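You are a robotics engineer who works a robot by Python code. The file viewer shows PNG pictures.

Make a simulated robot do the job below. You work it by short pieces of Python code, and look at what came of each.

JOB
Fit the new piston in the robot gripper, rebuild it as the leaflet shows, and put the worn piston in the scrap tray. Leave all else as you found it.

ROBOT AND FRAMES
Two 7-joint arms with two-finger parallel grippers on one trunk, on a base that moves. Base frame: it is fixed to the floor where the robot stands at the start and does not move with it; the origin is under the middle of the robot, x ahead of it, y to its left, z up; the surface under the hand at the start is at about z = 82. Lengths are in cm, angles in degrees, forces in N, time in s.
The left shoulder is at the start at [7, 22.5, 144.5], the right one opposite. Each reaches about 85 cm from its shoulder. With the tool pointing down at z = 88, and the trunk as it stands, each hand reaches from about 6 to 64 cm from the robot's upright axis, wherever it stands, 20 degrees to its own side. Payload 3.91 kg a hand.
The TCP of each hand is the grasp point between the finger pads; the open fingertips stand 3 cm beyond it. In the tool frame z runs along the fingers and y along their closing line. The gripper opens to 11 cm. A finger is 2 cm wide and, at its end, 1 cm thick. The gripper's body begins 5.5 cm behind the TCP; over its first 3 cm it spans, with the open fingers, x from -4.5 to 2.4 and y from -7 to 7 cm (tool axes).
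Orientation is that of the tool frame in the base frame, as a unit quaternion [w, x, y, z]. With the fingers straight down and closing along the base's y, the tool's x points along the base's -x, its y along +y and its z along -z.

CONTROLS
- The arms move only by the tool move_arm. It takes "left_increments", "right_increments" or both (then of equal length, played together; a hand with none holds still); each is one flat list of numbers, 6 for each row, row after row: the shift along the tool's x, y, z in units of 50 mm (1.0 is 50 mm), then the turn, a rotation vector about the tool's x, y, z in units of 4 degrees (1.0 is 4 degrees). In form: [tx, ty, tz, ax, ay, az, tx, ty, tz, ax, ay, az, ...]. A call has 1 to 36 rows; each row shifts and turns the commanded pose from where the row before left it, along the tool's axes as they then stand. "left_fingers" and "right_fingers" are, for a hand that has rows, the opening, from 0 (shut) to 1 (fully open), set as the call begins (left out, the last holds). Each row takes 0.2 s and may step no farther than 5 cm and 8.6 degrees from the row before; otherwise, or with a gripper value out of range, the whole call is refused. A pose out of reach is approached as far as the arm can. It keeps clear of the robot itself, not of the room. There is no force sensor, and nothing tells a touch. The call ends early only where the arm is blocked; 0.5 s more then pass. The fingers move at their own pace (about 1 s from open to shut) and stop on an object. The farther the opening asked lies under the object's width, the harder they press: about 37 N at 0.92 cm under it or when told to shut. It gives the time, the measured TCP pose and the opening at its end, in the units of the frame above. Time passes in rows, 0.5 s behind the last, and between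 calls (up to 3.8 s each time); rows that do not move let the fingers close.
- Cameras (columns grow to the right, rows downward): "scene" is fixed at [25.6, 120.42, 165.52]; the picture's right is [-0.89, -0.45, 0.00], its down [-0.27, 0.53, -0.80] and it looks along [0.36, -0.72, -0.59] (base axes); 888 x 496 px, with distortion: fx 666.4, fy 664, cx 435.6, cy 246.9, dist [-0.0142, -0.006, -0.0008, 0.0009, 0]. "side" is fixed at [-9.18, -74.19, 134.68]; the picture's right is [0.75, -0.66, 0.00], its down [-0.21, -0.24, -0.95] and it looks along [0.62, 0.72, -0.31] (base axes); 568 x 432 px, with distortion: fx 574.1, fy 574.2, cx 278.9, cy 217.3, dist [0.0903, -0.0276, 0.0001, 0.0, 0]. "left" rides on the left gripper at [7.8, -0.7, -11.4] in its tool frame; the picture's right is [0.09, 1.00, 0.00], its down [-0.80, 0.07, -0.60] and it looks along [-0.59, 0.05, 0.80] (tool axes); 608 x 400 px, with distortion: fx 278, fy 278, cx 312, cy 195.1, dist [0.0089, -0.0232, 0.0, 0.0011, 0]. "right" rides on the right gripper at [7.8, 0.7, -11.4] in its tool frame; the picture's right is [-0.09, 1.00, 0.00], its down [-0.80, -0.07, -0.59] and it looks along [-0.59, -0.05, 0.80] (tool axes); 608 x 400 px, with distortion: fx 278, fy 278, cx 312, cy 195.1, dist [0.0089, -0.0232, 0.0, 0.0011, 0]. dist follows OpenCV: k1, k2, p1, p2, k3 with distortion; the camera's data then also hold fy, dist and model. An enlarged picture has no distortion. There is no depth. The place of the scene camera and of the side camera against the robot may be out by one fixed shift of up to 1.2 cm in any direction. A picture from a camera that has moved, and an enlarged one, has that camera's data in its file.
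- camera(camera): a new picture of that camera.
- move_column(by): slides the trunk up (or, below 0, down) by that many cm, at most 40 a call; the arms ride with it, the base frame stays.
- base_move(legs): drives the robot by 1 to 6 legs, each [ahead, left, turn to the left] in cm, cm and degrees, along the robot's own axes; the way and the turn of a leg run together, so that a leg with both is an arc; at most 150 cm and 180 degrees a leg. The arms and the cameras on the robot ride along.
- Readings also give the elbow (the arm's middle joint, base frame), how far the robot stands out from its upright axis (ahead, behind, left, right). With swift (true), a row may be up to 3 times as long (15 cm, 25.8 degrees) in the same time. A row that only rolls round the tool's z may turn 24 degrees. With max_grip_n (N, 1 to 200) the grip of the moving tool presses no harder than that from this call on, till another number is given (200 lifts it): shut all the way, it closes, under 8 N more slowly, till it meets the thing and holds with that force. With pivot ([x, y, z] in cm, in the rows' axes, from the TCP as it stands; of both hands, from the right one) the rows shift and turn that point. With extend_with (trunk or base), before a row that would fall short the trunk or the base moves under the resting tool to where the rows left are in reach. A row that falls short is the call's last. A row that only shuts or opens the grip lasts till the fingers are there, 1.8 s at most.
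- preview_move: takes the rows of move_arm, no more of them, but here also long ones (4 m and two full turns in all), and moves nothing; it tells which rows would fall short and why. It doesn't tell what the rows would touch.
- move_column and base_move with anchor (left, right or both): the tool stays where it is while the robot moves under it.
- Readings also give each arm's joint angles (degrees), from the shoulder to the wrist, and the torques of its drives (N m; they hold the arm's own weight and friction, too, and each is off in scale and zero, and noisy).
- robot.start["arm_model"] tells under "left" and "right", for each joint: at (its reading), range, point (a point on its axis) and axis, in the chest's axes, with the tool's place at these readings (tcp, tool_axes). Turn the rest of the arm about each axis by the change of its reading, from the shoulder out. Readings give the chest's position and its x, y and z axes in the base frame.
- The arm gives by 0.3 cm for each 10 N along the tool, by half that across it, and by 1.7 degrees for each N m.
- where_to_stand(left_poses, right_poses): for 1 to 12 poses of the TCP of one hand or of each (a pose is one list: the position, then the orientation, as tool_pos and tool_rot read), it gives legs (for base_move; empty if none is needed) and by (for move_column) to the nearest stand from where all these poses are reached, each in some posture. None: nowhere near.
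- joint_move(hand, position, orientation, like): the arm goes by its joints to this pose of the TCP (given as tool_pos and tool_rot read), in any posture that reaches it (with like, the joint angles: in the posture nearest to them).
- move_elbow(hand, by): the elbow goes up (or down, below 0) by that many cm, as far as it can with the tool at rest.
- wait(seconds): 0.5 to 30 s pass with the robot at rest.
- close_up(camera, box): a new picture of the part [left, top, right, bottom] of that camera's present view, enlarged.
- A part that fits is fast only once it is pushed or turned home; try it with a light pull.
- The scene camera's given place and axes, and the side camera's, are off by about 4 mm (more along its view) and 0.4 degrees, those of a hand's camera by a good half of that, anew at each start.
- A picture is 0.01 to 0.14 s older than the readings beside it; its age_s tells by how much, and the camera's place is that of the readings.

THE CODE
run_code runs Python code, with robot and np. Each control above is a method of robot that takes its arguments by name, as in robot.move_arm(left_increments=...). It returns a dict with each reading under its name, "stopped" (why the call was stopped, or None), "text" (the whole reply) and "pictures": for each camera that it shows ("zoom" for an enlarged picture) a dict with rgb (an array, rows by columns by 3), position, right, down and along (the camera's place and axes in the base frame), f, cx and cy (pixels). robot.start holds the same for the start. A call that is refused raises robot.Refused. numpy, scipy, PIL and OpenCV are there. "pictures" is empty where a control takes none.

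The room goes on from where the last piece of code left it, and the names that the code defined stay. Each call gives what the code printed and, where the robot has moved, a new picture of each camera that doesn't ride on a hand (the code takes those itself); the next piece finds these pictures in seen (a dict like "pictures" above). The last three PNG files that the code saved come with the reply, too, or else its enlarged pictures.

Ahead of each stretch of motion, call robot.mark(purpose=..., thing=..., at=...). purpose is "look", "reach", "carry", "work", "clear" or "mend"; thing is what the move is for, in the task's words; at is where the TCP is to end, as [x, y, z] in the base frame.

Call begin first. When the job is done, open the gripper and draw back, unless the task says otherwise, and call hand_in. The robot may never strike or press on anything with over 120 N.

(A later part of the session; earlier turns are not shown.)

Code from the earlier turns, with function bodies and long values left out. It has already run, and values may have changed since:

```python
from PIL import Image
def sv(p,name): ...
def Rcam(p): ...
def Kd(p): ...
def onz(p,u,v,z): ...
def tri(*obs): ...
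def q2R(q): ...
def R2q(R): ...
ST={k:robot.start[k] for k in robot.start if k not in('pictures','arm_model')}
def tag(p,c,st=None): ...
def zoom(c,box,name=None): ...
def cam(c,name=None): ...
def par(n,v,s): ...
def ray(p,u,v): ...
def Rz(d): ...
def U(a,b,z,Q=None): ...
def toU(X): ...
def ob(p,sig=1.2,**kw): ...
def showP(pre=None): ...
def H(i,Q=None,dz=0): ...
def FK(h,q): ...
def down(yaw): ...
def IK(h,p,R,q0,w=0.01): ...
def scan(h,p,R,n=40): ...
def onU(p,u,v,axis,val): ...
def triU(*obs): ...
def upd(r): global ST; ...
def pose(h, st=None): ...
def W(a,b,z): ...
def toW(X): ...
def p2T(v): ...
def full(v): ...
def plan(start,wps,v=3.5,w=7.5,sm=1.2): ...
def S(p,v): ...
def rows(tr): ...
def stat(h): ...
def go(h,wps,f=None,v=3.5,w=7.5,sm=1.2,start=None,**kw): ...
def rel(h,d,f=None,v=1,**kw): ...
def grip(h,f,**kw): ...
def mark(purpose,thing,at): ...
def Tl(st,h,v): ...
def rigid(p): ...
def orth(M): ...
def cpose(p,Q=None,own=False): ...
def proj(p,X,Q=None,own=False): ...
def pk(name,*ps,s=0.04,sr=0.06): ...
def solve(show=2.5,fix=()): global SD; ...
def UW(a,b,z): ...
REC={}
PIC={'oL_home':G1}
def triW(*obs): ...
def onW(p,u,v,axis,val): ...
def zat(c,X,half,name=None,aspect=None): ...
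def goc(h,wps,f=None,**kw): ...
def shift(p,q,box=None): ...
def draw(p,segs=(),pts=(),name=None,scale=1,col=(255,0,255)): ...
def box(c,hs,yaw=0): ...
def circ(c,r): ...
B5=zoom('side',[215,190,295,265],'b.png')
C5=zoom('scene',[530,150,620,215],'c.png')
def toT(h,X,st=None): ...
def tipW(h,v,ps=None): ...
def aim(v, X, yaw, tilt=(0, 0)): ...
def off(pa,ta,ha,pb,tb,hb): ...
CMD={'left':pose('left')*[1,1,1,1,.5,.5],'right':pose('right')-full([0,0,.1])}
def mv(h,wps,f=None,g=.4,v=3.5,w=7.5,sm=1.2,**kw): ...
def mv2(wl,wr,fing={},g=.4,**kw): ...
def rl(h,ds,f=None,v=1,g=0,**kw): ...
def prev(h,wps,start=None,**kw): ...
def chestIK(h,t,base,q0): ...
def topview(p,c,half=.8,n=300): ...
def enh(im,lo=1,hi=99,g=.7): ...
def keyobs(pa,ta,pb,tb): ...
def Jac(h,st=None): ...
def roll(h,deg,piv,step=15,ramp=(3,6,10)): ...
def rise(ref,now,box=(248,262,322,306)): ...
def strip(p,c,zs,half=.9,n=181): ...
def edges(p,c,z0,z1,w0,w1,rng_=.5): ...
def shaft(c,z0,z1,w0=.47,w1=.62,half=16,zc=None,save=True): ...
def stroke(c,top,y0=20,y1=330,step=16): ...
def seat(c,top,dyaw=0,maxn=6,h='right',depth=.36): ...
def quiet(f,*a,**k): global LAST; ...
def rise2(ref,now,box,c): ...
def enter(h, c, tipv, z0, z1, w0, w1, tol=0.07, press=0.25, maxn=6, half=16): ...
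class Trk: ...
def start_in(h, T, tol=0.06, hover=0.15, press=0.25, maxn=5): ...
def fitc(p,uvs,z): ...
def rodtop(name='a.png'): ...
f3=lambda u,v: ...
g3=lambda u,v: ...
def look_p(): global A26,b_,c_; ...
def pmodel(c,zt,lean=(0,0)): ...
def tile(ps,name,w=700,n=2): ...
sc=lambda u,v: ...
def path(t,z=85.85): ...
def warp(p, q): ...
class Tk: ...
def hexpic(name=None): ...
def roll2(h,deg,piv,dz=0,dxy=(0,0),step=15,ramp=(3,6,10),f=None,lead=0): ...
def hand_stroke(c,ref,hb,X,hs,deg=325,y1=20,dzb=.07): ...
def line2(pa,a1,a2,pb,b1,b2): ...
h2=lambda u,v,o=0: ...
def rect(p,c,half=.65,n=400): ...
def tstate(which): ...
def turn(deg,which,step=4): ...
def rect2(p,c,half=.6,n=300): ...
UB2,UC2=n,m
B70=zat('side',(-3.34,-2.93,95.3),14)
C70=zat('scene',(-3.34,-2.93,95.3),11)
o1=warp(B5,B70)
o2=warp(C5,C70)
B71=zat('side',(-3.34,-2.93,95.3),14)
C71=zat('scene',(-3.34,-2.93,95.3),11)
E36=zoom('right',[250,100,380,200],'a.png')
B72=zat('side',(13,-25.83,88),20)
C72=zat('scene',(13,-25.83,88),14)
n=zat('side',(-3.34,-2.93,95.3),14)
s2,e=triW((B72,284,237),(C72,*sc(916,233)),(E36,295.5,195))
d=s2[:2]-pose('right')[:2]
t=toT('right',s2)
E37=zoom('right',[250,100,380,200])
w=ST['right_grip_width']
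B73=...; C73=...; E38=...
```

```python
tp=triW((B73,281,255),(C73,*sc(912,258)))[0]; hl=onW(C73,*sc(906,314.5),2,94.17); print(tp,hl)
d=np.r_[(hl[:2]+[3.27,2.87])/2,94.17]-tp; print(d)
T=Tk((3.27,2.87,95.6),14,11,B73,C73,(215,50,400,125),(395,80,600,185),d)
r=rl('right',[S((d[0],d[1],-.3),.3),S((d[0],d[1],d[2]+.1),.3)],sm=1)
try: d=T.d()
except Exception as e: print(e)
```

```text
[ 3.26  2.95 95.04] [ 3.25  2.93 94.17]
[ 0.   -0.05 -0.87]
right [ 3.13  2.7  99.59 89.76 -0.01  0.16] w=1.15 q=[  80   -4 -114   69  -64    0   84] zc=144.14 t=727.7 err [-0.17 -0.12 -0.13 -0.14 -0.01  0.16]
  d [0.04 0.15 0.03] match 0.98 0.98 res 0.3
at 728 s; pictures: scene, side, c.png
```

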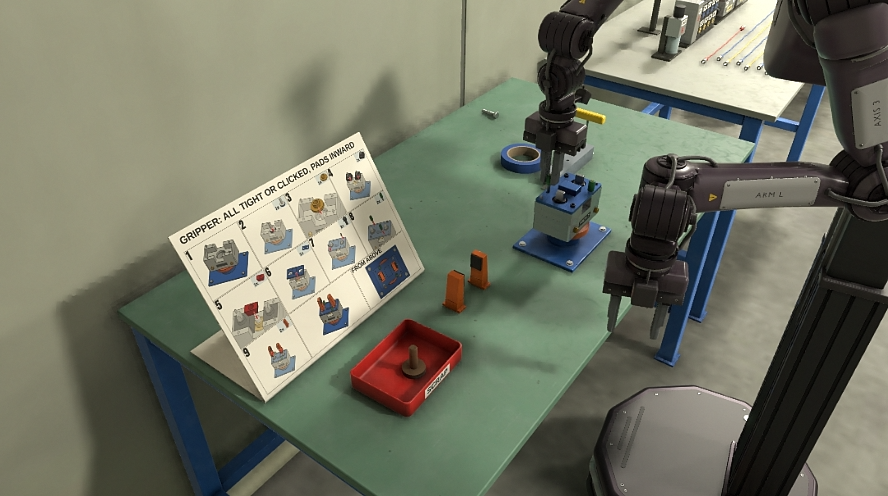

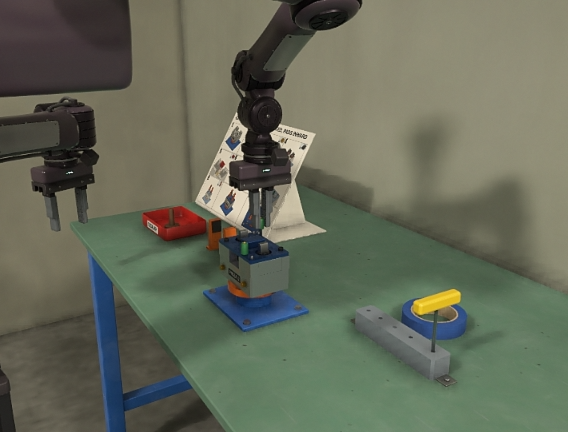

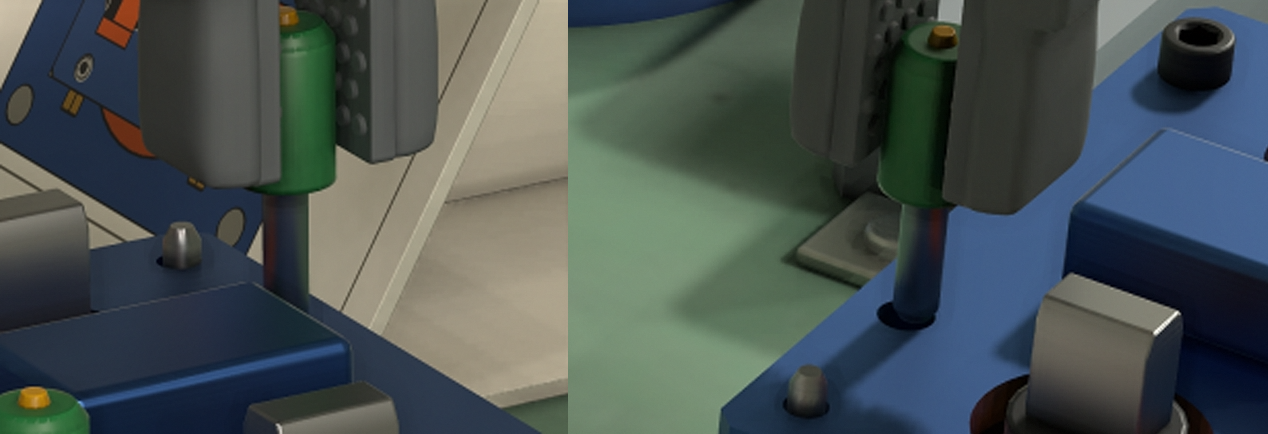

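```python
r=rl('right',[S((.05,.15,-.08),.12),S((.05,.15,-1.05),.35)],sm=1); print(ST['right_joint torques'])
e=pose('right')-CMD['right']
if e[2]<.25:
    mark('work','second green sensor',(3.27,2.87,97.5))
    r=rl('right',[S((0,0,-1.0),.35),S((0,0,-1.75),.25)],sm=1); print(ST['right_joint torques'])
B74=zat('side',(3.27,2.87,95.6),14); C74=zat('scene',(3.27,2.87,95.6),11); E39=zoom('right',[250,100,380,200])
o3=warp(B5,B74); o4=warp(C5,C74)
Image.fromarray(np.vstack([np.hstack([o3['rgb'][:434],o4['rgb'][32:466,94:794]]),np.hstack([B74['rgb'][:434],C74['rgb'][32:466,94:794]])])).save('c.png'); print(shift(E38,E39,(265,190,345,335)))
```

```text
right [ 3.36  2.72 98.47 89.76  0.    0.  ] w=1.15 q=[  79   -4 -115   67  -63   -1   84] zc=144.14 t=729.2 err [ 0.02 -0.26 -0.2  -0.14  0.    0.  ]
[12.36, -0.79, 5.31, 0.94, 0.0, -0.13, -0.12]
right [ 3.25  2.73 97.6  89.76  0.07  0.09] w=1.15 q=[  78   -5 -116   64  -63   -1   82] zc=144.3 t=730.7 err [-0.1  -0.25  0.68 -0.14  0.07  0.09]
[7.53, -1.62, 2.57, -0.15, 0.96, -0.13, -0.22]
(array([-0.18,  0.05]), 0.73)
at 731 s; pictures: scene, side, c.png
```

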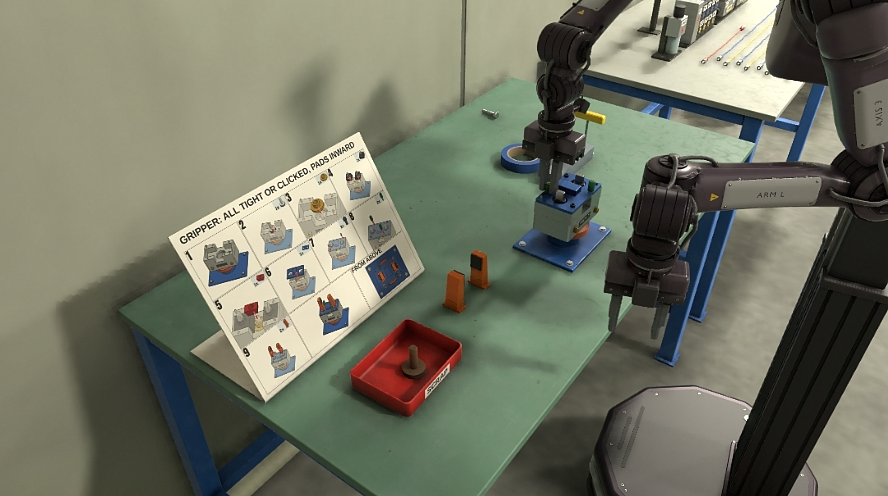

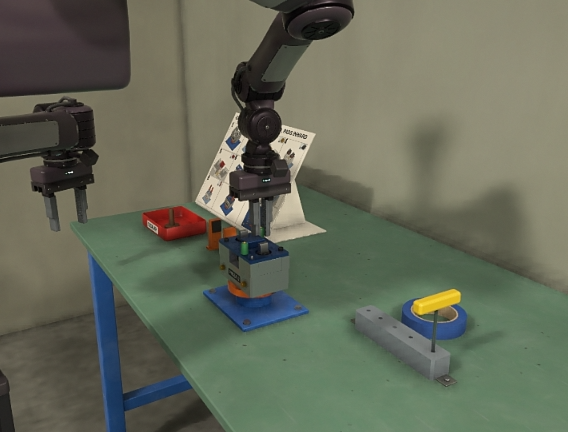

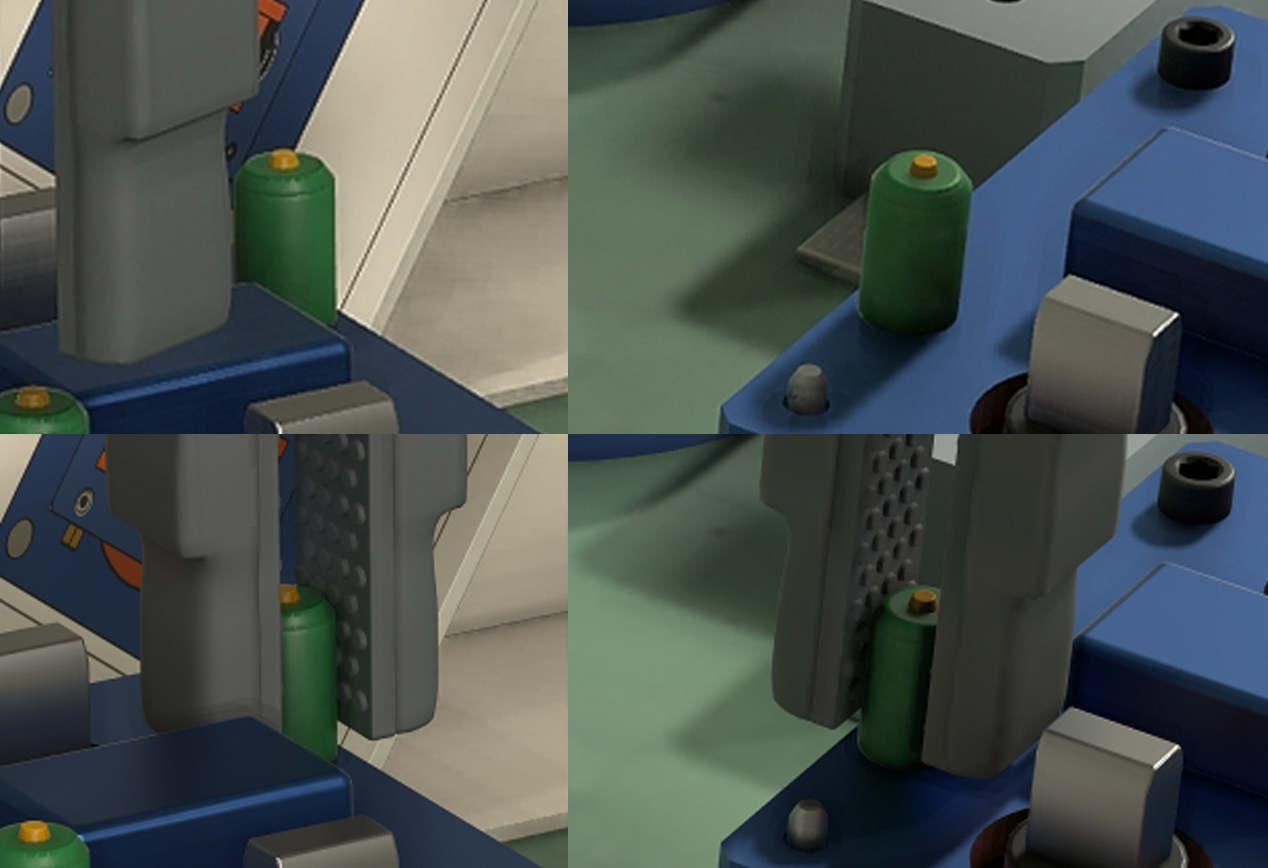

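```python
r=rl('right',[S((0,-.05,1.08),.25)],sm=1); print(ST['right_joint torques'])
B75=zat('side',(3.27,2.87,95.6),14); C75=zat('scene',(3.27,2.87,95.6),11)
print(shift(B74,B75,(283,145,335,230)),shift(C74,C75,(400,180,458,240)))
Image.fromarray(np.hstack([B75['rgb'][:434],C75['rgb'][32:466,94:794]])).save('c.png')
```

```text
right [ 3.37  2.77 97.96 89.85  0.06  0.25] w=1.15 q=[  78   -4 -115   66  -63   -1   83] zc=144.32 t=732.3 err [ 0.02 -0.16 -0.04 -0.06  0.06  0.25]
[12.62, -1.14, 4.83, 0.08, -0.24, -0.11, -0.09]
(array([  3.54, -24.23]), 0.99) (array([ -0.3 , -25.29]), 0.99)
at 732 s; pictures: scene, side, c.png
```

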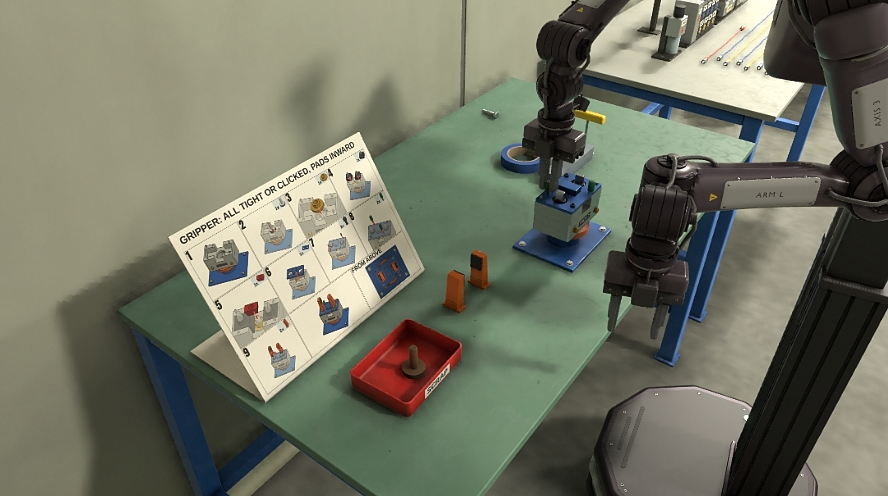

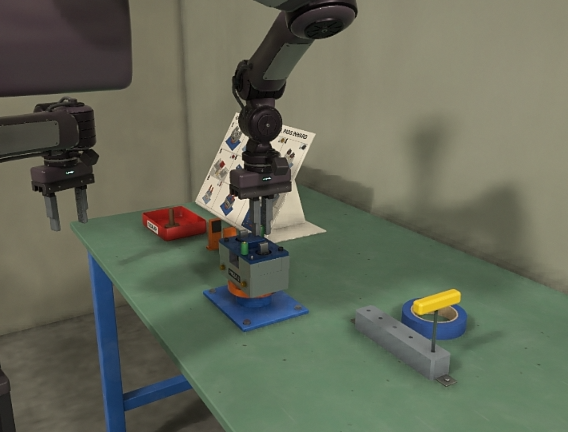

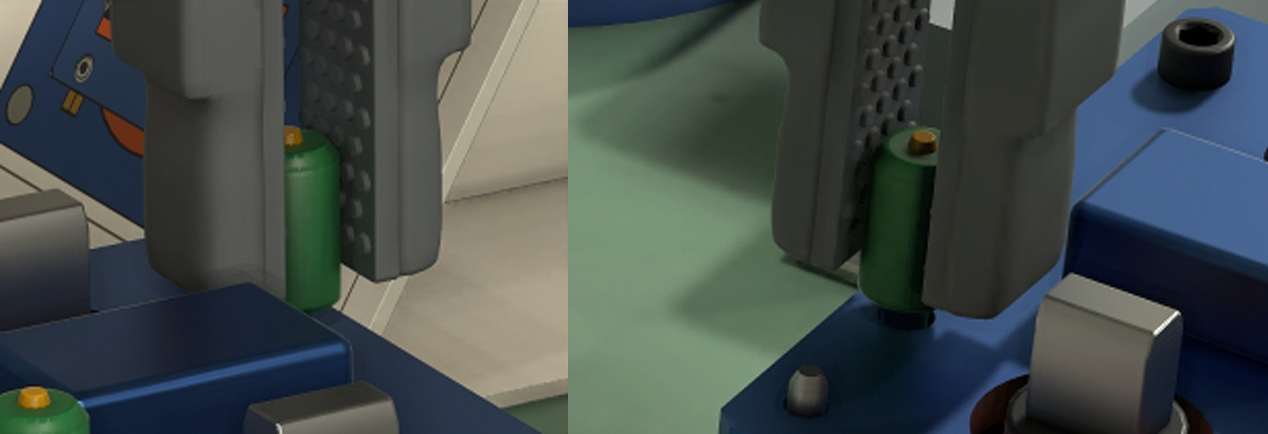

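```python
z_free=CMD['right'][2]-.335; print(z_free)
mark('work','second green sensor',(3.27,2.87,97.6))
r=rl('right',[S((-.03,0,1.6),.5)],sm=1)
B76=zat('side',(3.27,2.87,95.6),14); C76=zat('scene',(3.27,2.87,95.6),11)
try: d=T.d()
except Exception as e: print(e)
```

```text
97.663
right [ 3.44  2.69 99.45 89.85  0.06  0.25] w=1.16 q=[  80   -3 -114   68  -65   -1   84] zc=144.31 t=733.6 err [ 0.12 -0.24 -0.15 -0.06  0.06  0.25]
  d [-0.03  0.14  0.11] match 0.98 0.98 res 0.0
at 734 s; pictures: scene, side, c.png
```

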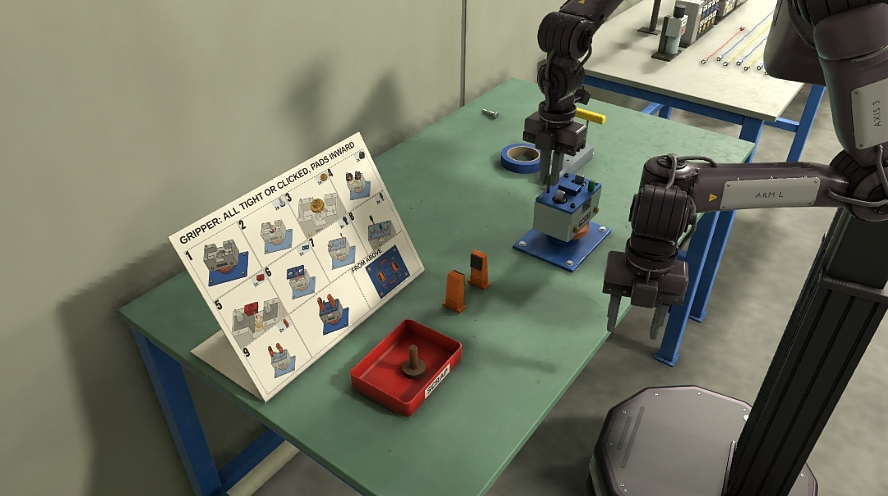

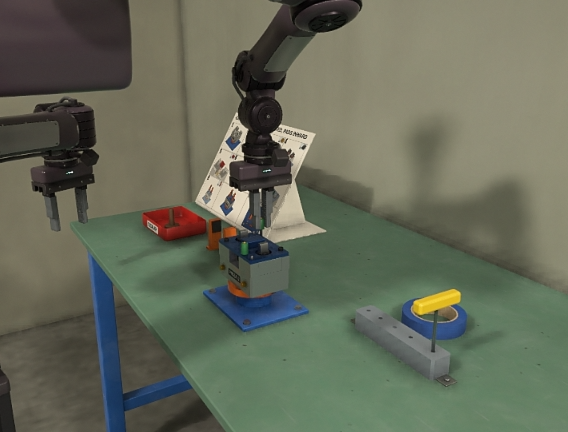

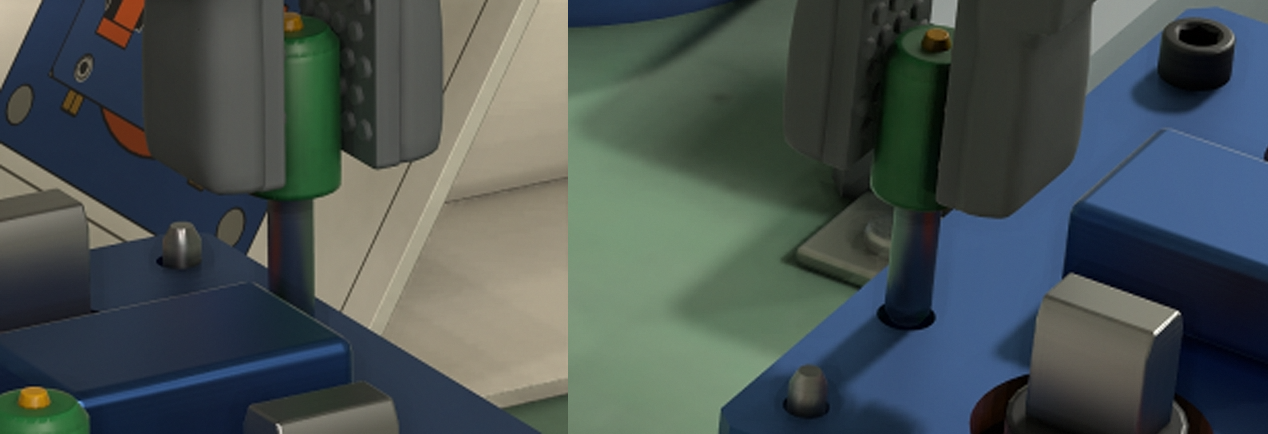

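```python
r=rl('right',[S((0,.11,-.2),.2),S((0,.11,-1.8),.45),S((0,.11,96.95-CMD['right'][2]),.25)],sm=1); print(ST['right_joint torques'])
B77=zat('side',(3.27,2.87,95.6),14); C77=zat('scene',(3.27,2.87,95.6),11)
print(shift(B74,B77,(283,145,335,230)),shift(C74,C77,(400,180,458,240)))
r=rl('right',[S((0,0,97.85-CMD['right'][2]),.22)],sm=1.5); print(ST['right_joint torques'])
B78=zat('side',(3.27,2.87,95.6),14); C78=zat('scene',(3.27,2.87,95.6),11)
print(shift(B77,B78,(283,145,335,230)),shift(C77,C78,(400,180,458,240)))
Image.fromarray(np.hstack([B78['rgb'][:434],C78['rgb'][32:466,94:794]])).save('c.png')
```

```text
right [ 3.18  2.76 97.63 89.85  0.    0.  ] w=1.16 q=[  78   -5 -115   64  -63   -1   82] zc=144.28 t=735.7 err [-0.14 -0.27  0.68 -0.06  0.    0.  ]
[7.15, -1.68, 2.91, 0.17, 0.89, -0.2, -0.25]
(array([-0.06,  0.01]), 1.0) (array([-0.  ,  0.03]), 1.0)
right [ 3.18  2.77 97.63 89.92 -0.25  0.06] w=1.16 q=[  78   -5 -115   65  -63   -2   82] zc=144.23 t=737.0 err [-0.14 -0.26 -0.22  0.02 -0.25  0.06]
[12.86, -2.12, 6.19, 1.09, 0.6, -0.12, -0.12]
(array([-0.08, -0.17]), 1.0) (array([-0.23,  0.07]), 1.0)
at 737 s; pictures: scene, side, c.png
```

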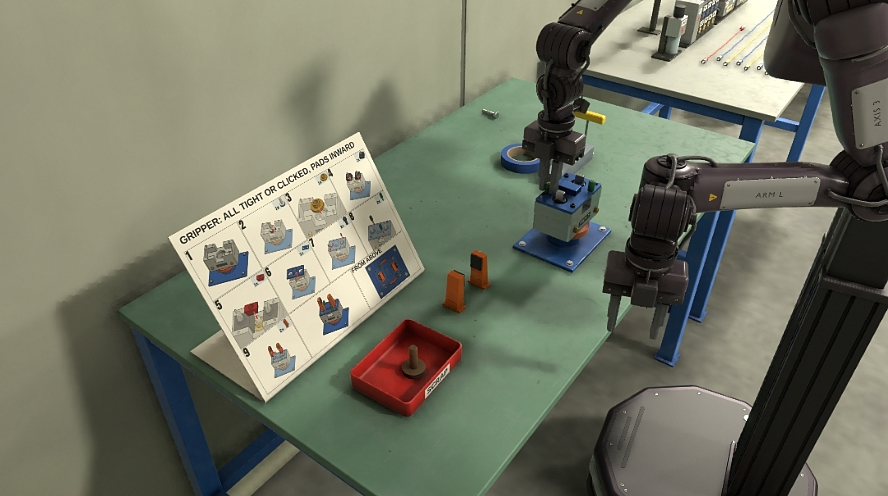

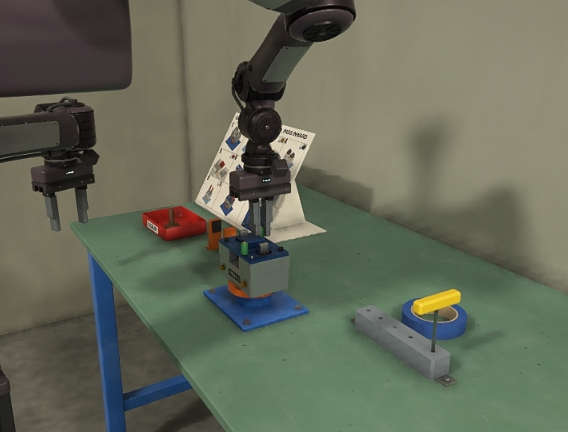

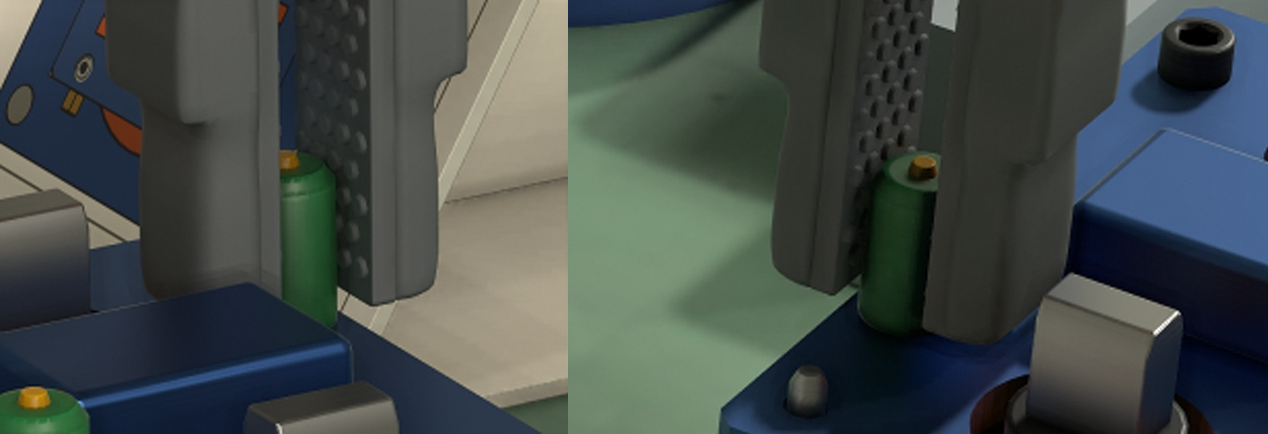

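```python
mark('clear','second green sensor',(-2,-33,106))
r=rl('right',[(0,0,-.18),(0,0,-.18)],f=2.1,v=.3,sm=1)
r=mv('right',[S((3.3,2.8,100.9,90,0,0),1.6),(3.2,0,102.3,90,0,0)],v=2.5,sm=1.2)
wr=[(2,-10,104,90,0,0),(-3,-33,107,90,0,0)]; wl=[(-8,31,97,98,0,0),(5.92,30.97,96,90,0,0),S((5.92,30.97,93.6,90,0,0),2)]
print(prev('right',wr),prev('left',wl))
mark('reach','left orange finger',(5.92,30.97,88.12))
r=mv2(wl,wr,{'left':4.6,'right':11})
A60=zoom('left',[200,40,430,230],'a.png')
B79=zat('side',(6,27,86),34); C79=zat('scene',(6,27,86),32)
Image.fromarray(np.hstack([B79['rgb'][:434],C79['rgb'][32:466,94:794]])).save('c.png')
tile([PIC['oL_home'],PIC['oL_rel'],PIC['oR_home'],PIC['oR_rel']],'b.png',w=608)
```

```text
right [ 3.19  2.81 97.61 89.92 -0.25  0.06] w=2.06 q=[  78   -5 -115   65  -63   -2   82] zc=144.27 t=738.1 err [-0.13 -0.23 -0.06  0.02 -0.25  0.06]
right [  3.25   0.04 102.25  90.33  -0.01   0.16] w=2.06 q=[  84    3 -112   78  -67   -2   86] zc=144.43 t=739.7 err [ 0.05  0.04 -0.05  0.33 -0.01  0.16]
every row is in reach every row is in reach
left [ 5.83 30.88 93.58 90.17  0.1  -0.23] w=4.66 q=[ 22  -1  10  64  46 -84  25] zc=144.76 t=743.4 err [-0.09 -0.09 -0.02  0.17  0.1  -0.23]
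right [ -2.97 -33.01 107.05  89.76   0.     0.  ] w=11.01 q=[  97   72 -123  126  -67  -14   62] zc=144.76 t=743.4 err [ 0.03 -0.01  0.05 -0.24  0.    0.  ]
at 743 s; pictures: scene, side, a.png, c.png, b.png
```

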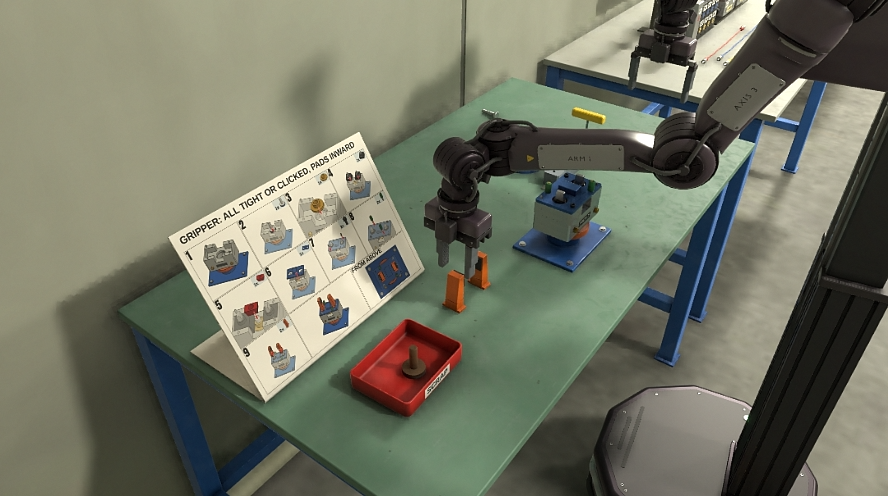

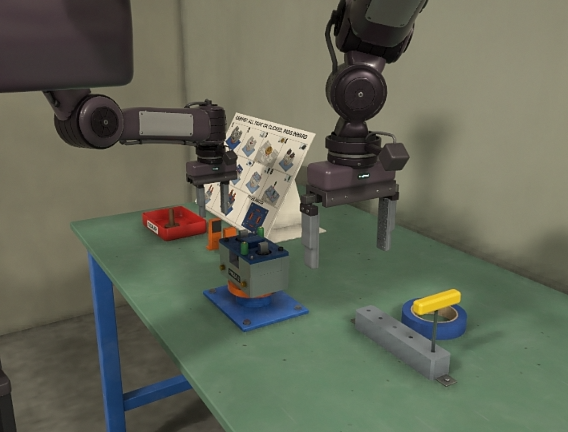

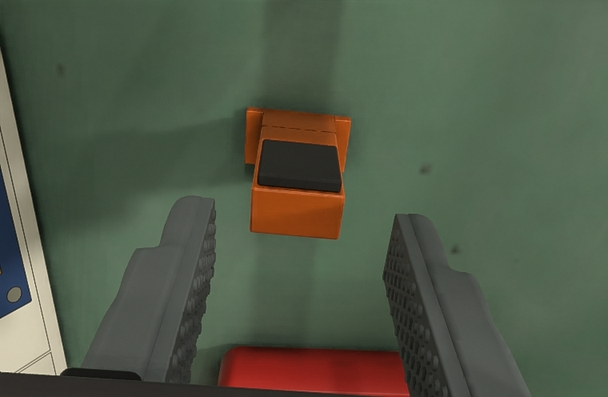

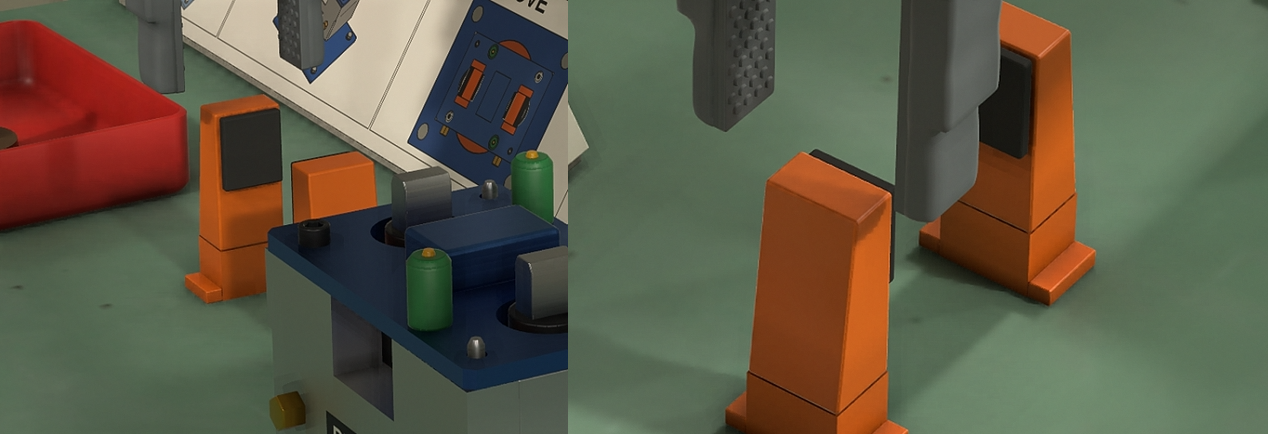

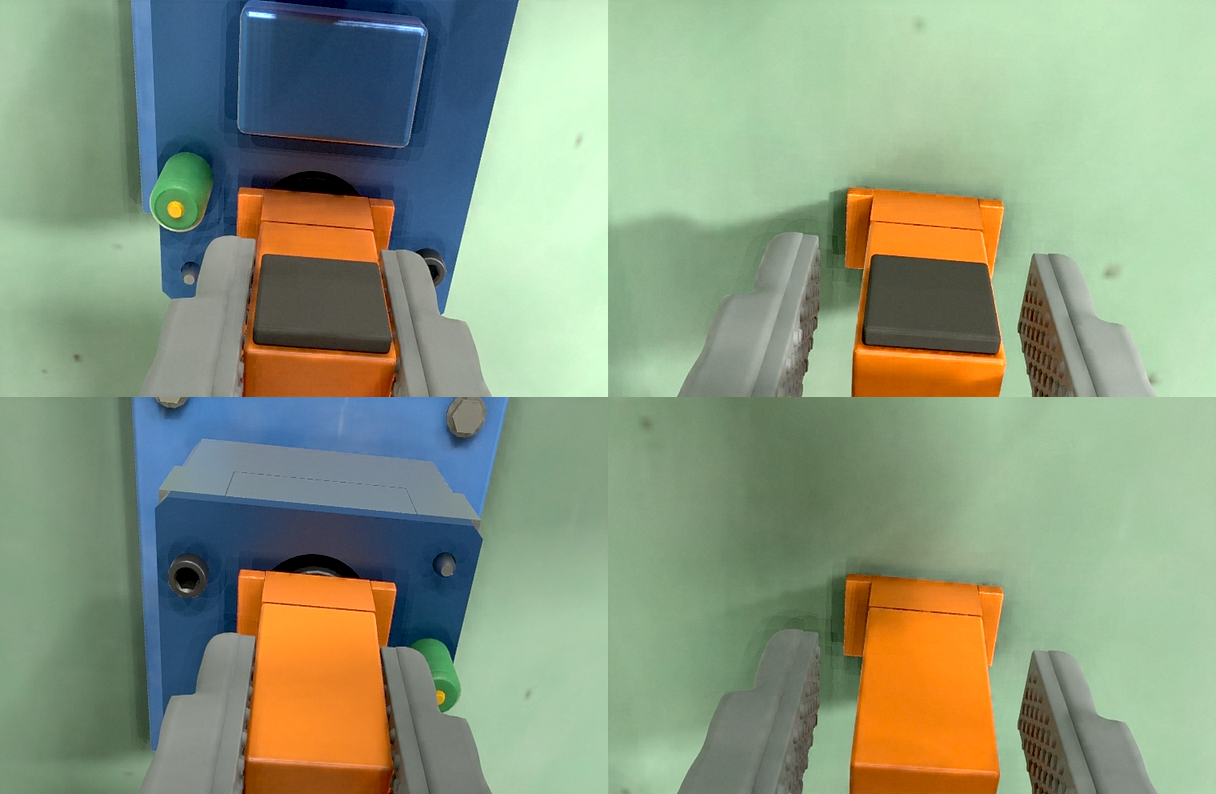

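```python
c1=triW((C79,*sc(767,181)),(A60,251,232)); c2=triW((C79,*sc(857,223)),(A60,339,238)); c3=triW((B79,216,105),(A60,345,193)); c4=triW((B79,277,100),(A60,252,187)); print(c1,c2,c3,c4)
oc=np.mean([c1[0],c2[0],c3[0],c4[0]],0); print(oc)
r=mv('left',[(oc[0]+.03,oc[1],88.15,90,0,0)],v=1.8,sm=1.2)
grip('left',0); PIC['oL_g2']=zoom('left',[200,40,430,230]); REC['oL_g2']=pose('left'); w=ST['left_grip_width']
if 2.45<w<2.75:
    mark('carry','left orange finger',(-.08,3.98,100.45))
    r=mv('left',[(5.9,30.8,94,90,0,0),(5,26,99.5,90,0,0),(1.5,13,104.2,90,0,0),(-.05,4.6,104.2,90,0,0),S((-.08,3.98,103.6,90,0,0),1),S((-.08,3.98,102.7,90,0,0),.8)],v=2.5,sm=1.9)
    A61=zoom('left',[200,40,430,230])
    B80=zat('side',(0,4,96.3),18); C80=zat('scene',(0,4,96.3),15)
    Image.fromarray(np.hstack([B80['rgb'][:434],C80['rgb'][32:466,94:794]])).save('c.png'); tile([PIC['oL_g2'],A61],'a.png',w=608)
```

```text
(array([ 7.28, 31.49, 89.41]), array([0., 0.])) (array([ 4.69, 31.47, 89.39]), array([0.02, 0.02])) (array([ 4.74, 29.85, 89.81]), array([0.01, 0.01])) (array([ 7.32, 30.04, 89.49]), array([0.01, 0.01]))
[ 6.01 30.71 89.53]
left [ 6.09 30.68 88.29 89.6   0.16  0.01] w=4.66 q=[ 26  -4  19  52  38 -72  27] zc=144.76 t=744.9 err [ 0.05 -0.03  0.14 -0.4   0.16  0.01]
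left [ 6.05 30.65 88.23 89.6   0.24  0.1 ] w=2.64 q=[ 26  -4  19  52  38 -72  27] zc=144.76 t=745.8
left [ -0.14   3.92 102.77  90.01  -0.07  -0.09] w=2.64 q=[  14   11  -46   99   58 -110   68] zc=144.32 t=749.9 err [-0.06 -0.06  0.07  0.01 -0.07 -0.09]
at 750 s; pictures: scene, side, c.png, a.png
```

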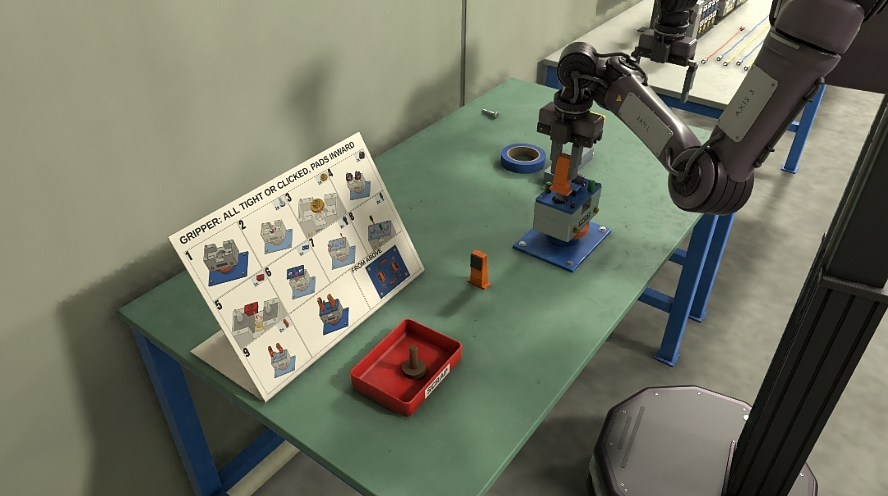

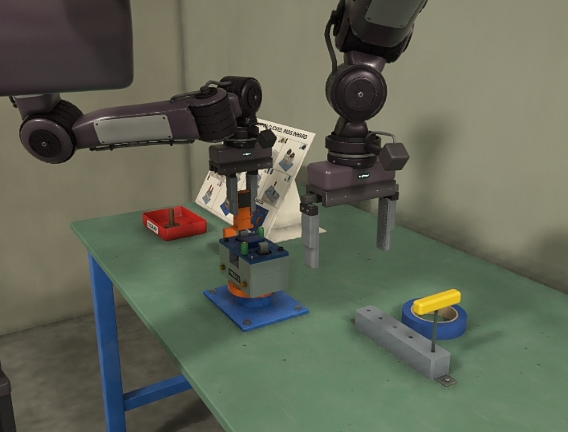

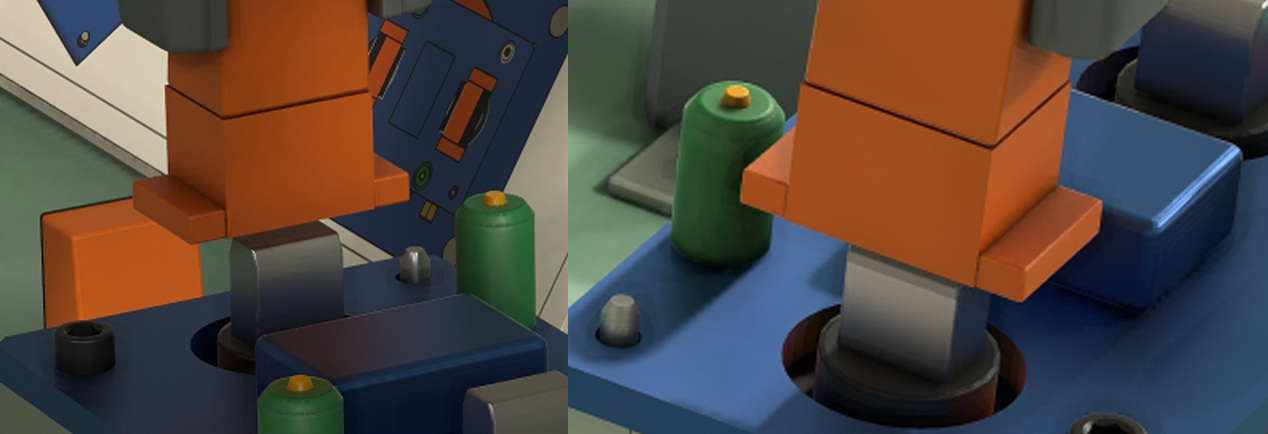

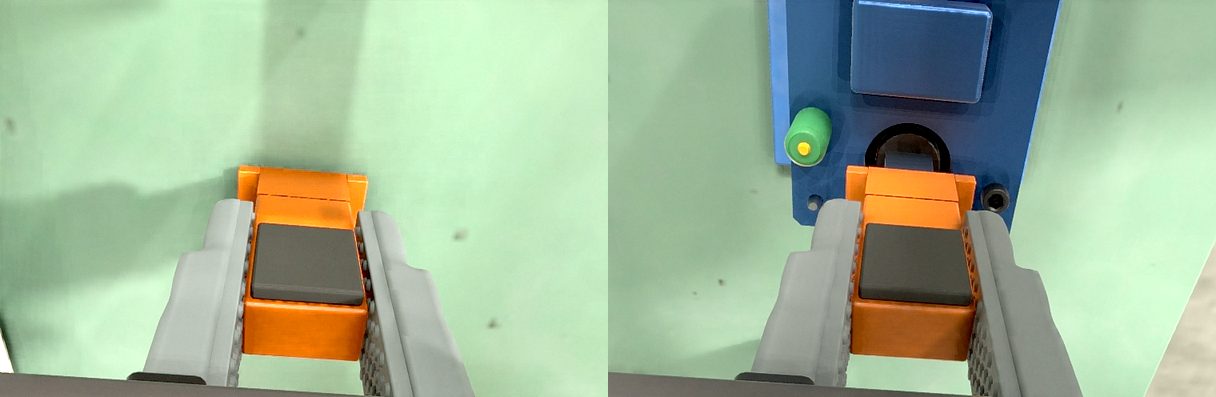

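```python
k1=triW((B80,166,85),(C80,*sc(992,147))); k2=triW((B80,224,119),(C80,*sc(1069,82))); print(k1,k2)
z=(k1[0][2]+k2[0][2])/2; k3=onW(B80,368,90,2,z); k4=onW(C80,*sc(804,81),2,z); print(k3,k4)
fc=np.mean([k1[0],k2[0],k3,k4],0); print('foot centre',fc, 'yaw',np.degrees(np.arctan2(*((k3-k2[0])+(k4-k1[0]))[[1,0]])))
print('bottom',onW(B80,227,237,1,k2[0][1]),onW(C80,*sc(976,286),1,k1[0][1]))
pL=triW((UB2,212.5,124),(UC2,*sc(834,240.5))); pR=triW((UB2,355,215),(UC2,*sc(1024,76))); print(pL,pR)
ims=[]
for p in (B80,C80):
    ims.append(draw(p,box((pL[0][0],pL[0][1],95.1),(.8,.4,.8))+box((fc[0],fc[1],z-.9),(1.3,.95,.9)),scale=2))
Image.fromarray(np.hstack([ims[0][100:800,250:900],ims[1][160:860,450:1300]])).save('a.png')
```

```text
(array([-1.43,  5.24, 98.46]), array([0.01, 0.01])) (array([-1.43,  3.23, 98.45]), array([0.01, 0.01]))
[ 1.23  3.31 98.45] [ 1.22  5.22 98.45]
foot centre [-0.1   4.25 98.45] yaw 0.6277308804103973
bottom [-1.42  3.23 96.46] [-1.46  5.24 96.45]
(array([-0.05,  3.91, 96.  ]), array([0., 0.])) (array([-0.12, -4.07, 96.03]), array([0.01, 0.01]))
at 750 s; pictures: a.png
```

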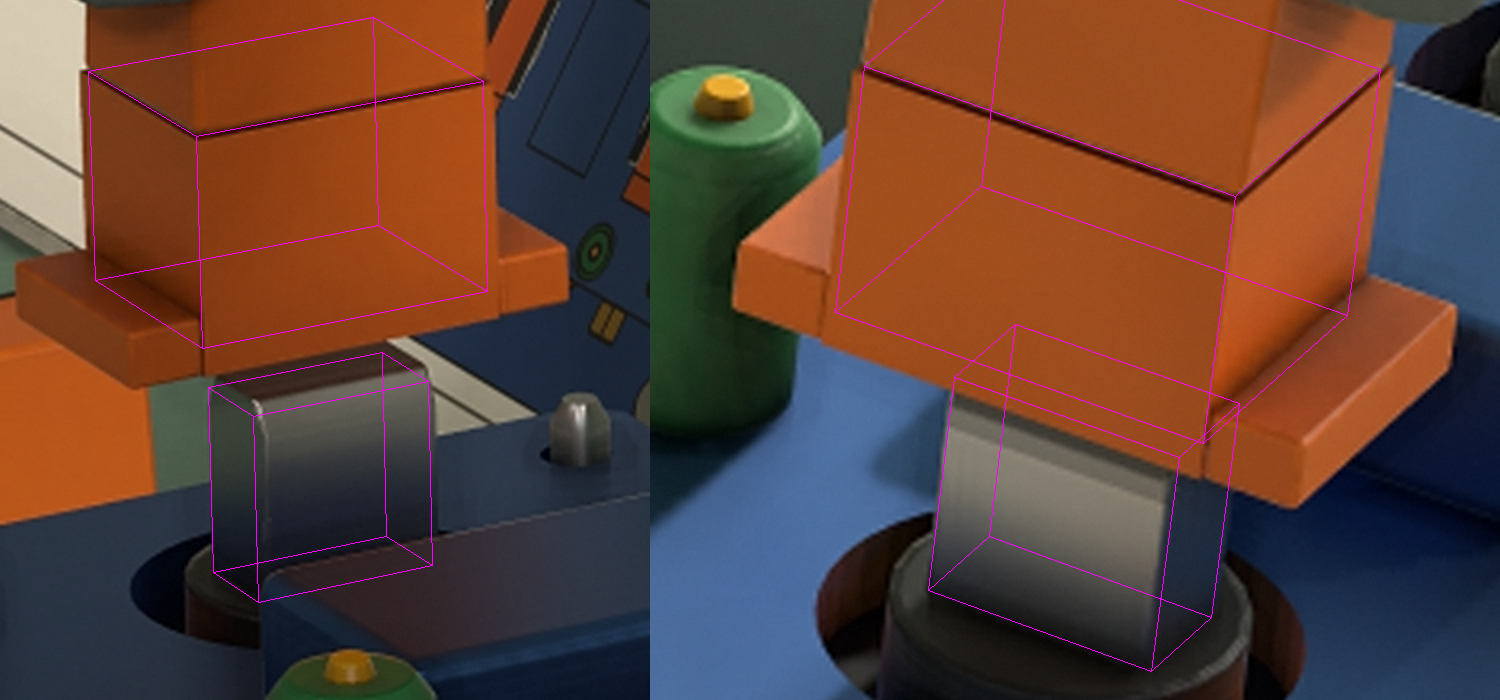

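```python
d=np.array([-.01,3.92,96.0])-np.array([fc[0],4.24,96.45]); print(d)
T=Tk((0,4,96.3),18,15,B80,C80,(140,70,385,215),(310,100,610,260),d)
r=rl('left',[S((d[0]+.03,d[1],-.1),.2),S((d[0]+.03,d[1],-.35),.2)],sm=1); d=T.d()
```

```text
[ 0.09 -0.32 -0.45]
left [ -0.15   3.5  102.37  90.01  -0.06  -0.25] w=2.64 q=[  14   10  -46   98   59 -109   68] zc=144.32 t=751.2 err [-0.17 -0.14 -0.01  0.01 -0.03 -0.21]
  d [ 0.05  0.03 -0.1 ] match 0.92 0.89 res 1.1
at 751 s; pictures: scene, side, c.png
```

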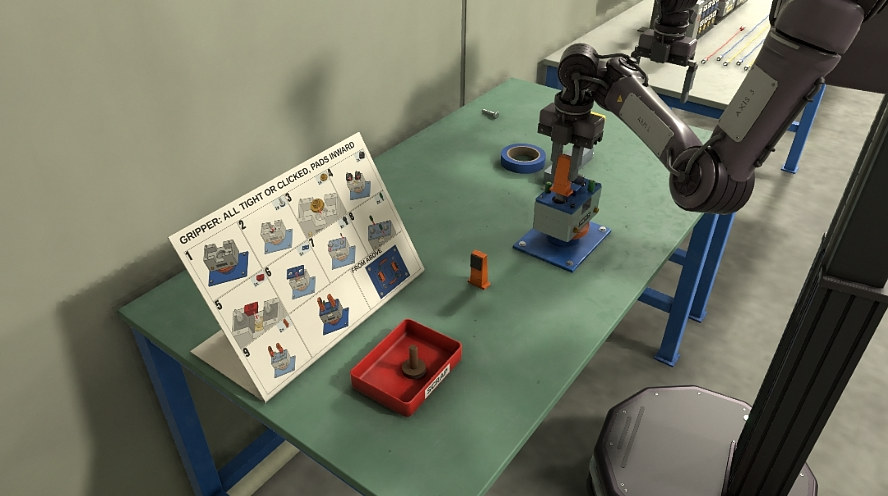

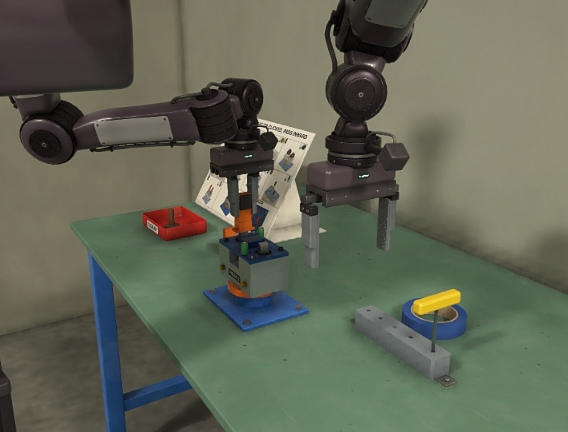

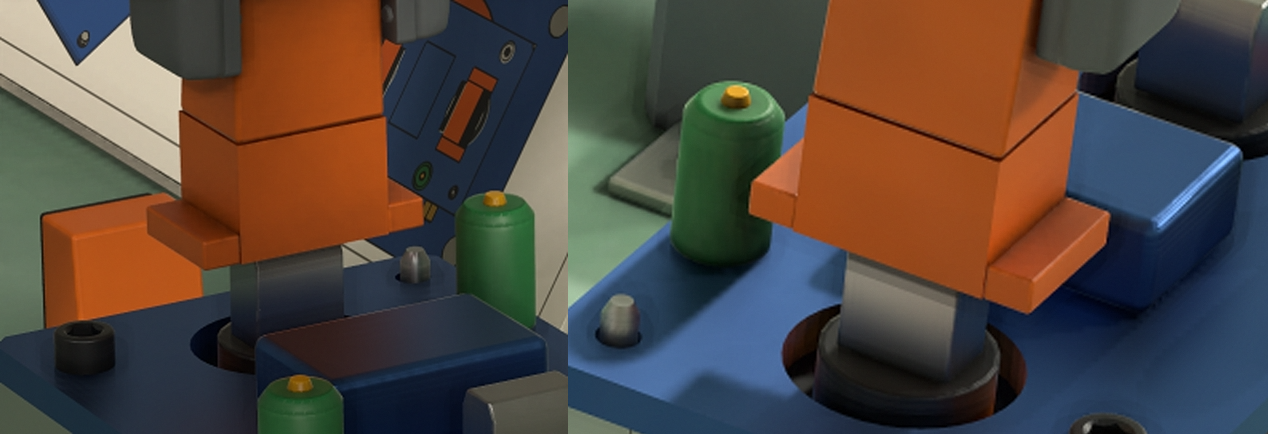

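```python
r=rl('left',[S((.07,.03,-.2),.2),S((.07,.03,-.65),.3)],sm=1); print(ST['left_joint torques']); t0=ST['left_joint torques']
e=pose('left')-CMD['left']
try: d=T.d()
except Exception as ex: print(ex); d=None
if e[2]<.25 and d is not None and d[2]>.35:
    mark('work','left orange finger',(-.08,3.7,100.6))
    r=rl('left',[S((d[0]*.5,d[1]*.5,-1.2),.35)],sm=1); print(ST['left_joint torques'])
    try: d=T.d()
    except Exception as ex: print(ex)
```

```text
left [  0.04   3.5  101.77  90.17  -0.16  -0.01] w=2.64 q=[  13    9  -45   97   59 -108   67] zc=144.32 t=752.3 err [-0.04 -0.16  0.04  0.17 -0.13  0.02]
[10.29, -4.61, 3.1, 7.64, 0.15, 0.12, -0.15]
  d [-0.06 -0.03  0.48] match 0.84 0.73 res 0.3
left [  0.15   3.55 100.77  90.17  -0.06  -0.25] w=2.64 q=[  12    8  -44   96   59 -106   65] zc=144.36 t=753.5 err [ 0.09 -0.1   0.24  0.17 -0.03 -0.21]
[8.07, -3.53, 2.46, 6.12, 0.17, 0.11, -0.14]
  d [-0.05 -0.06  1.61] match 0.71 0.64 res 0.0
at 754 s; pictures: scene, side, c.png
```

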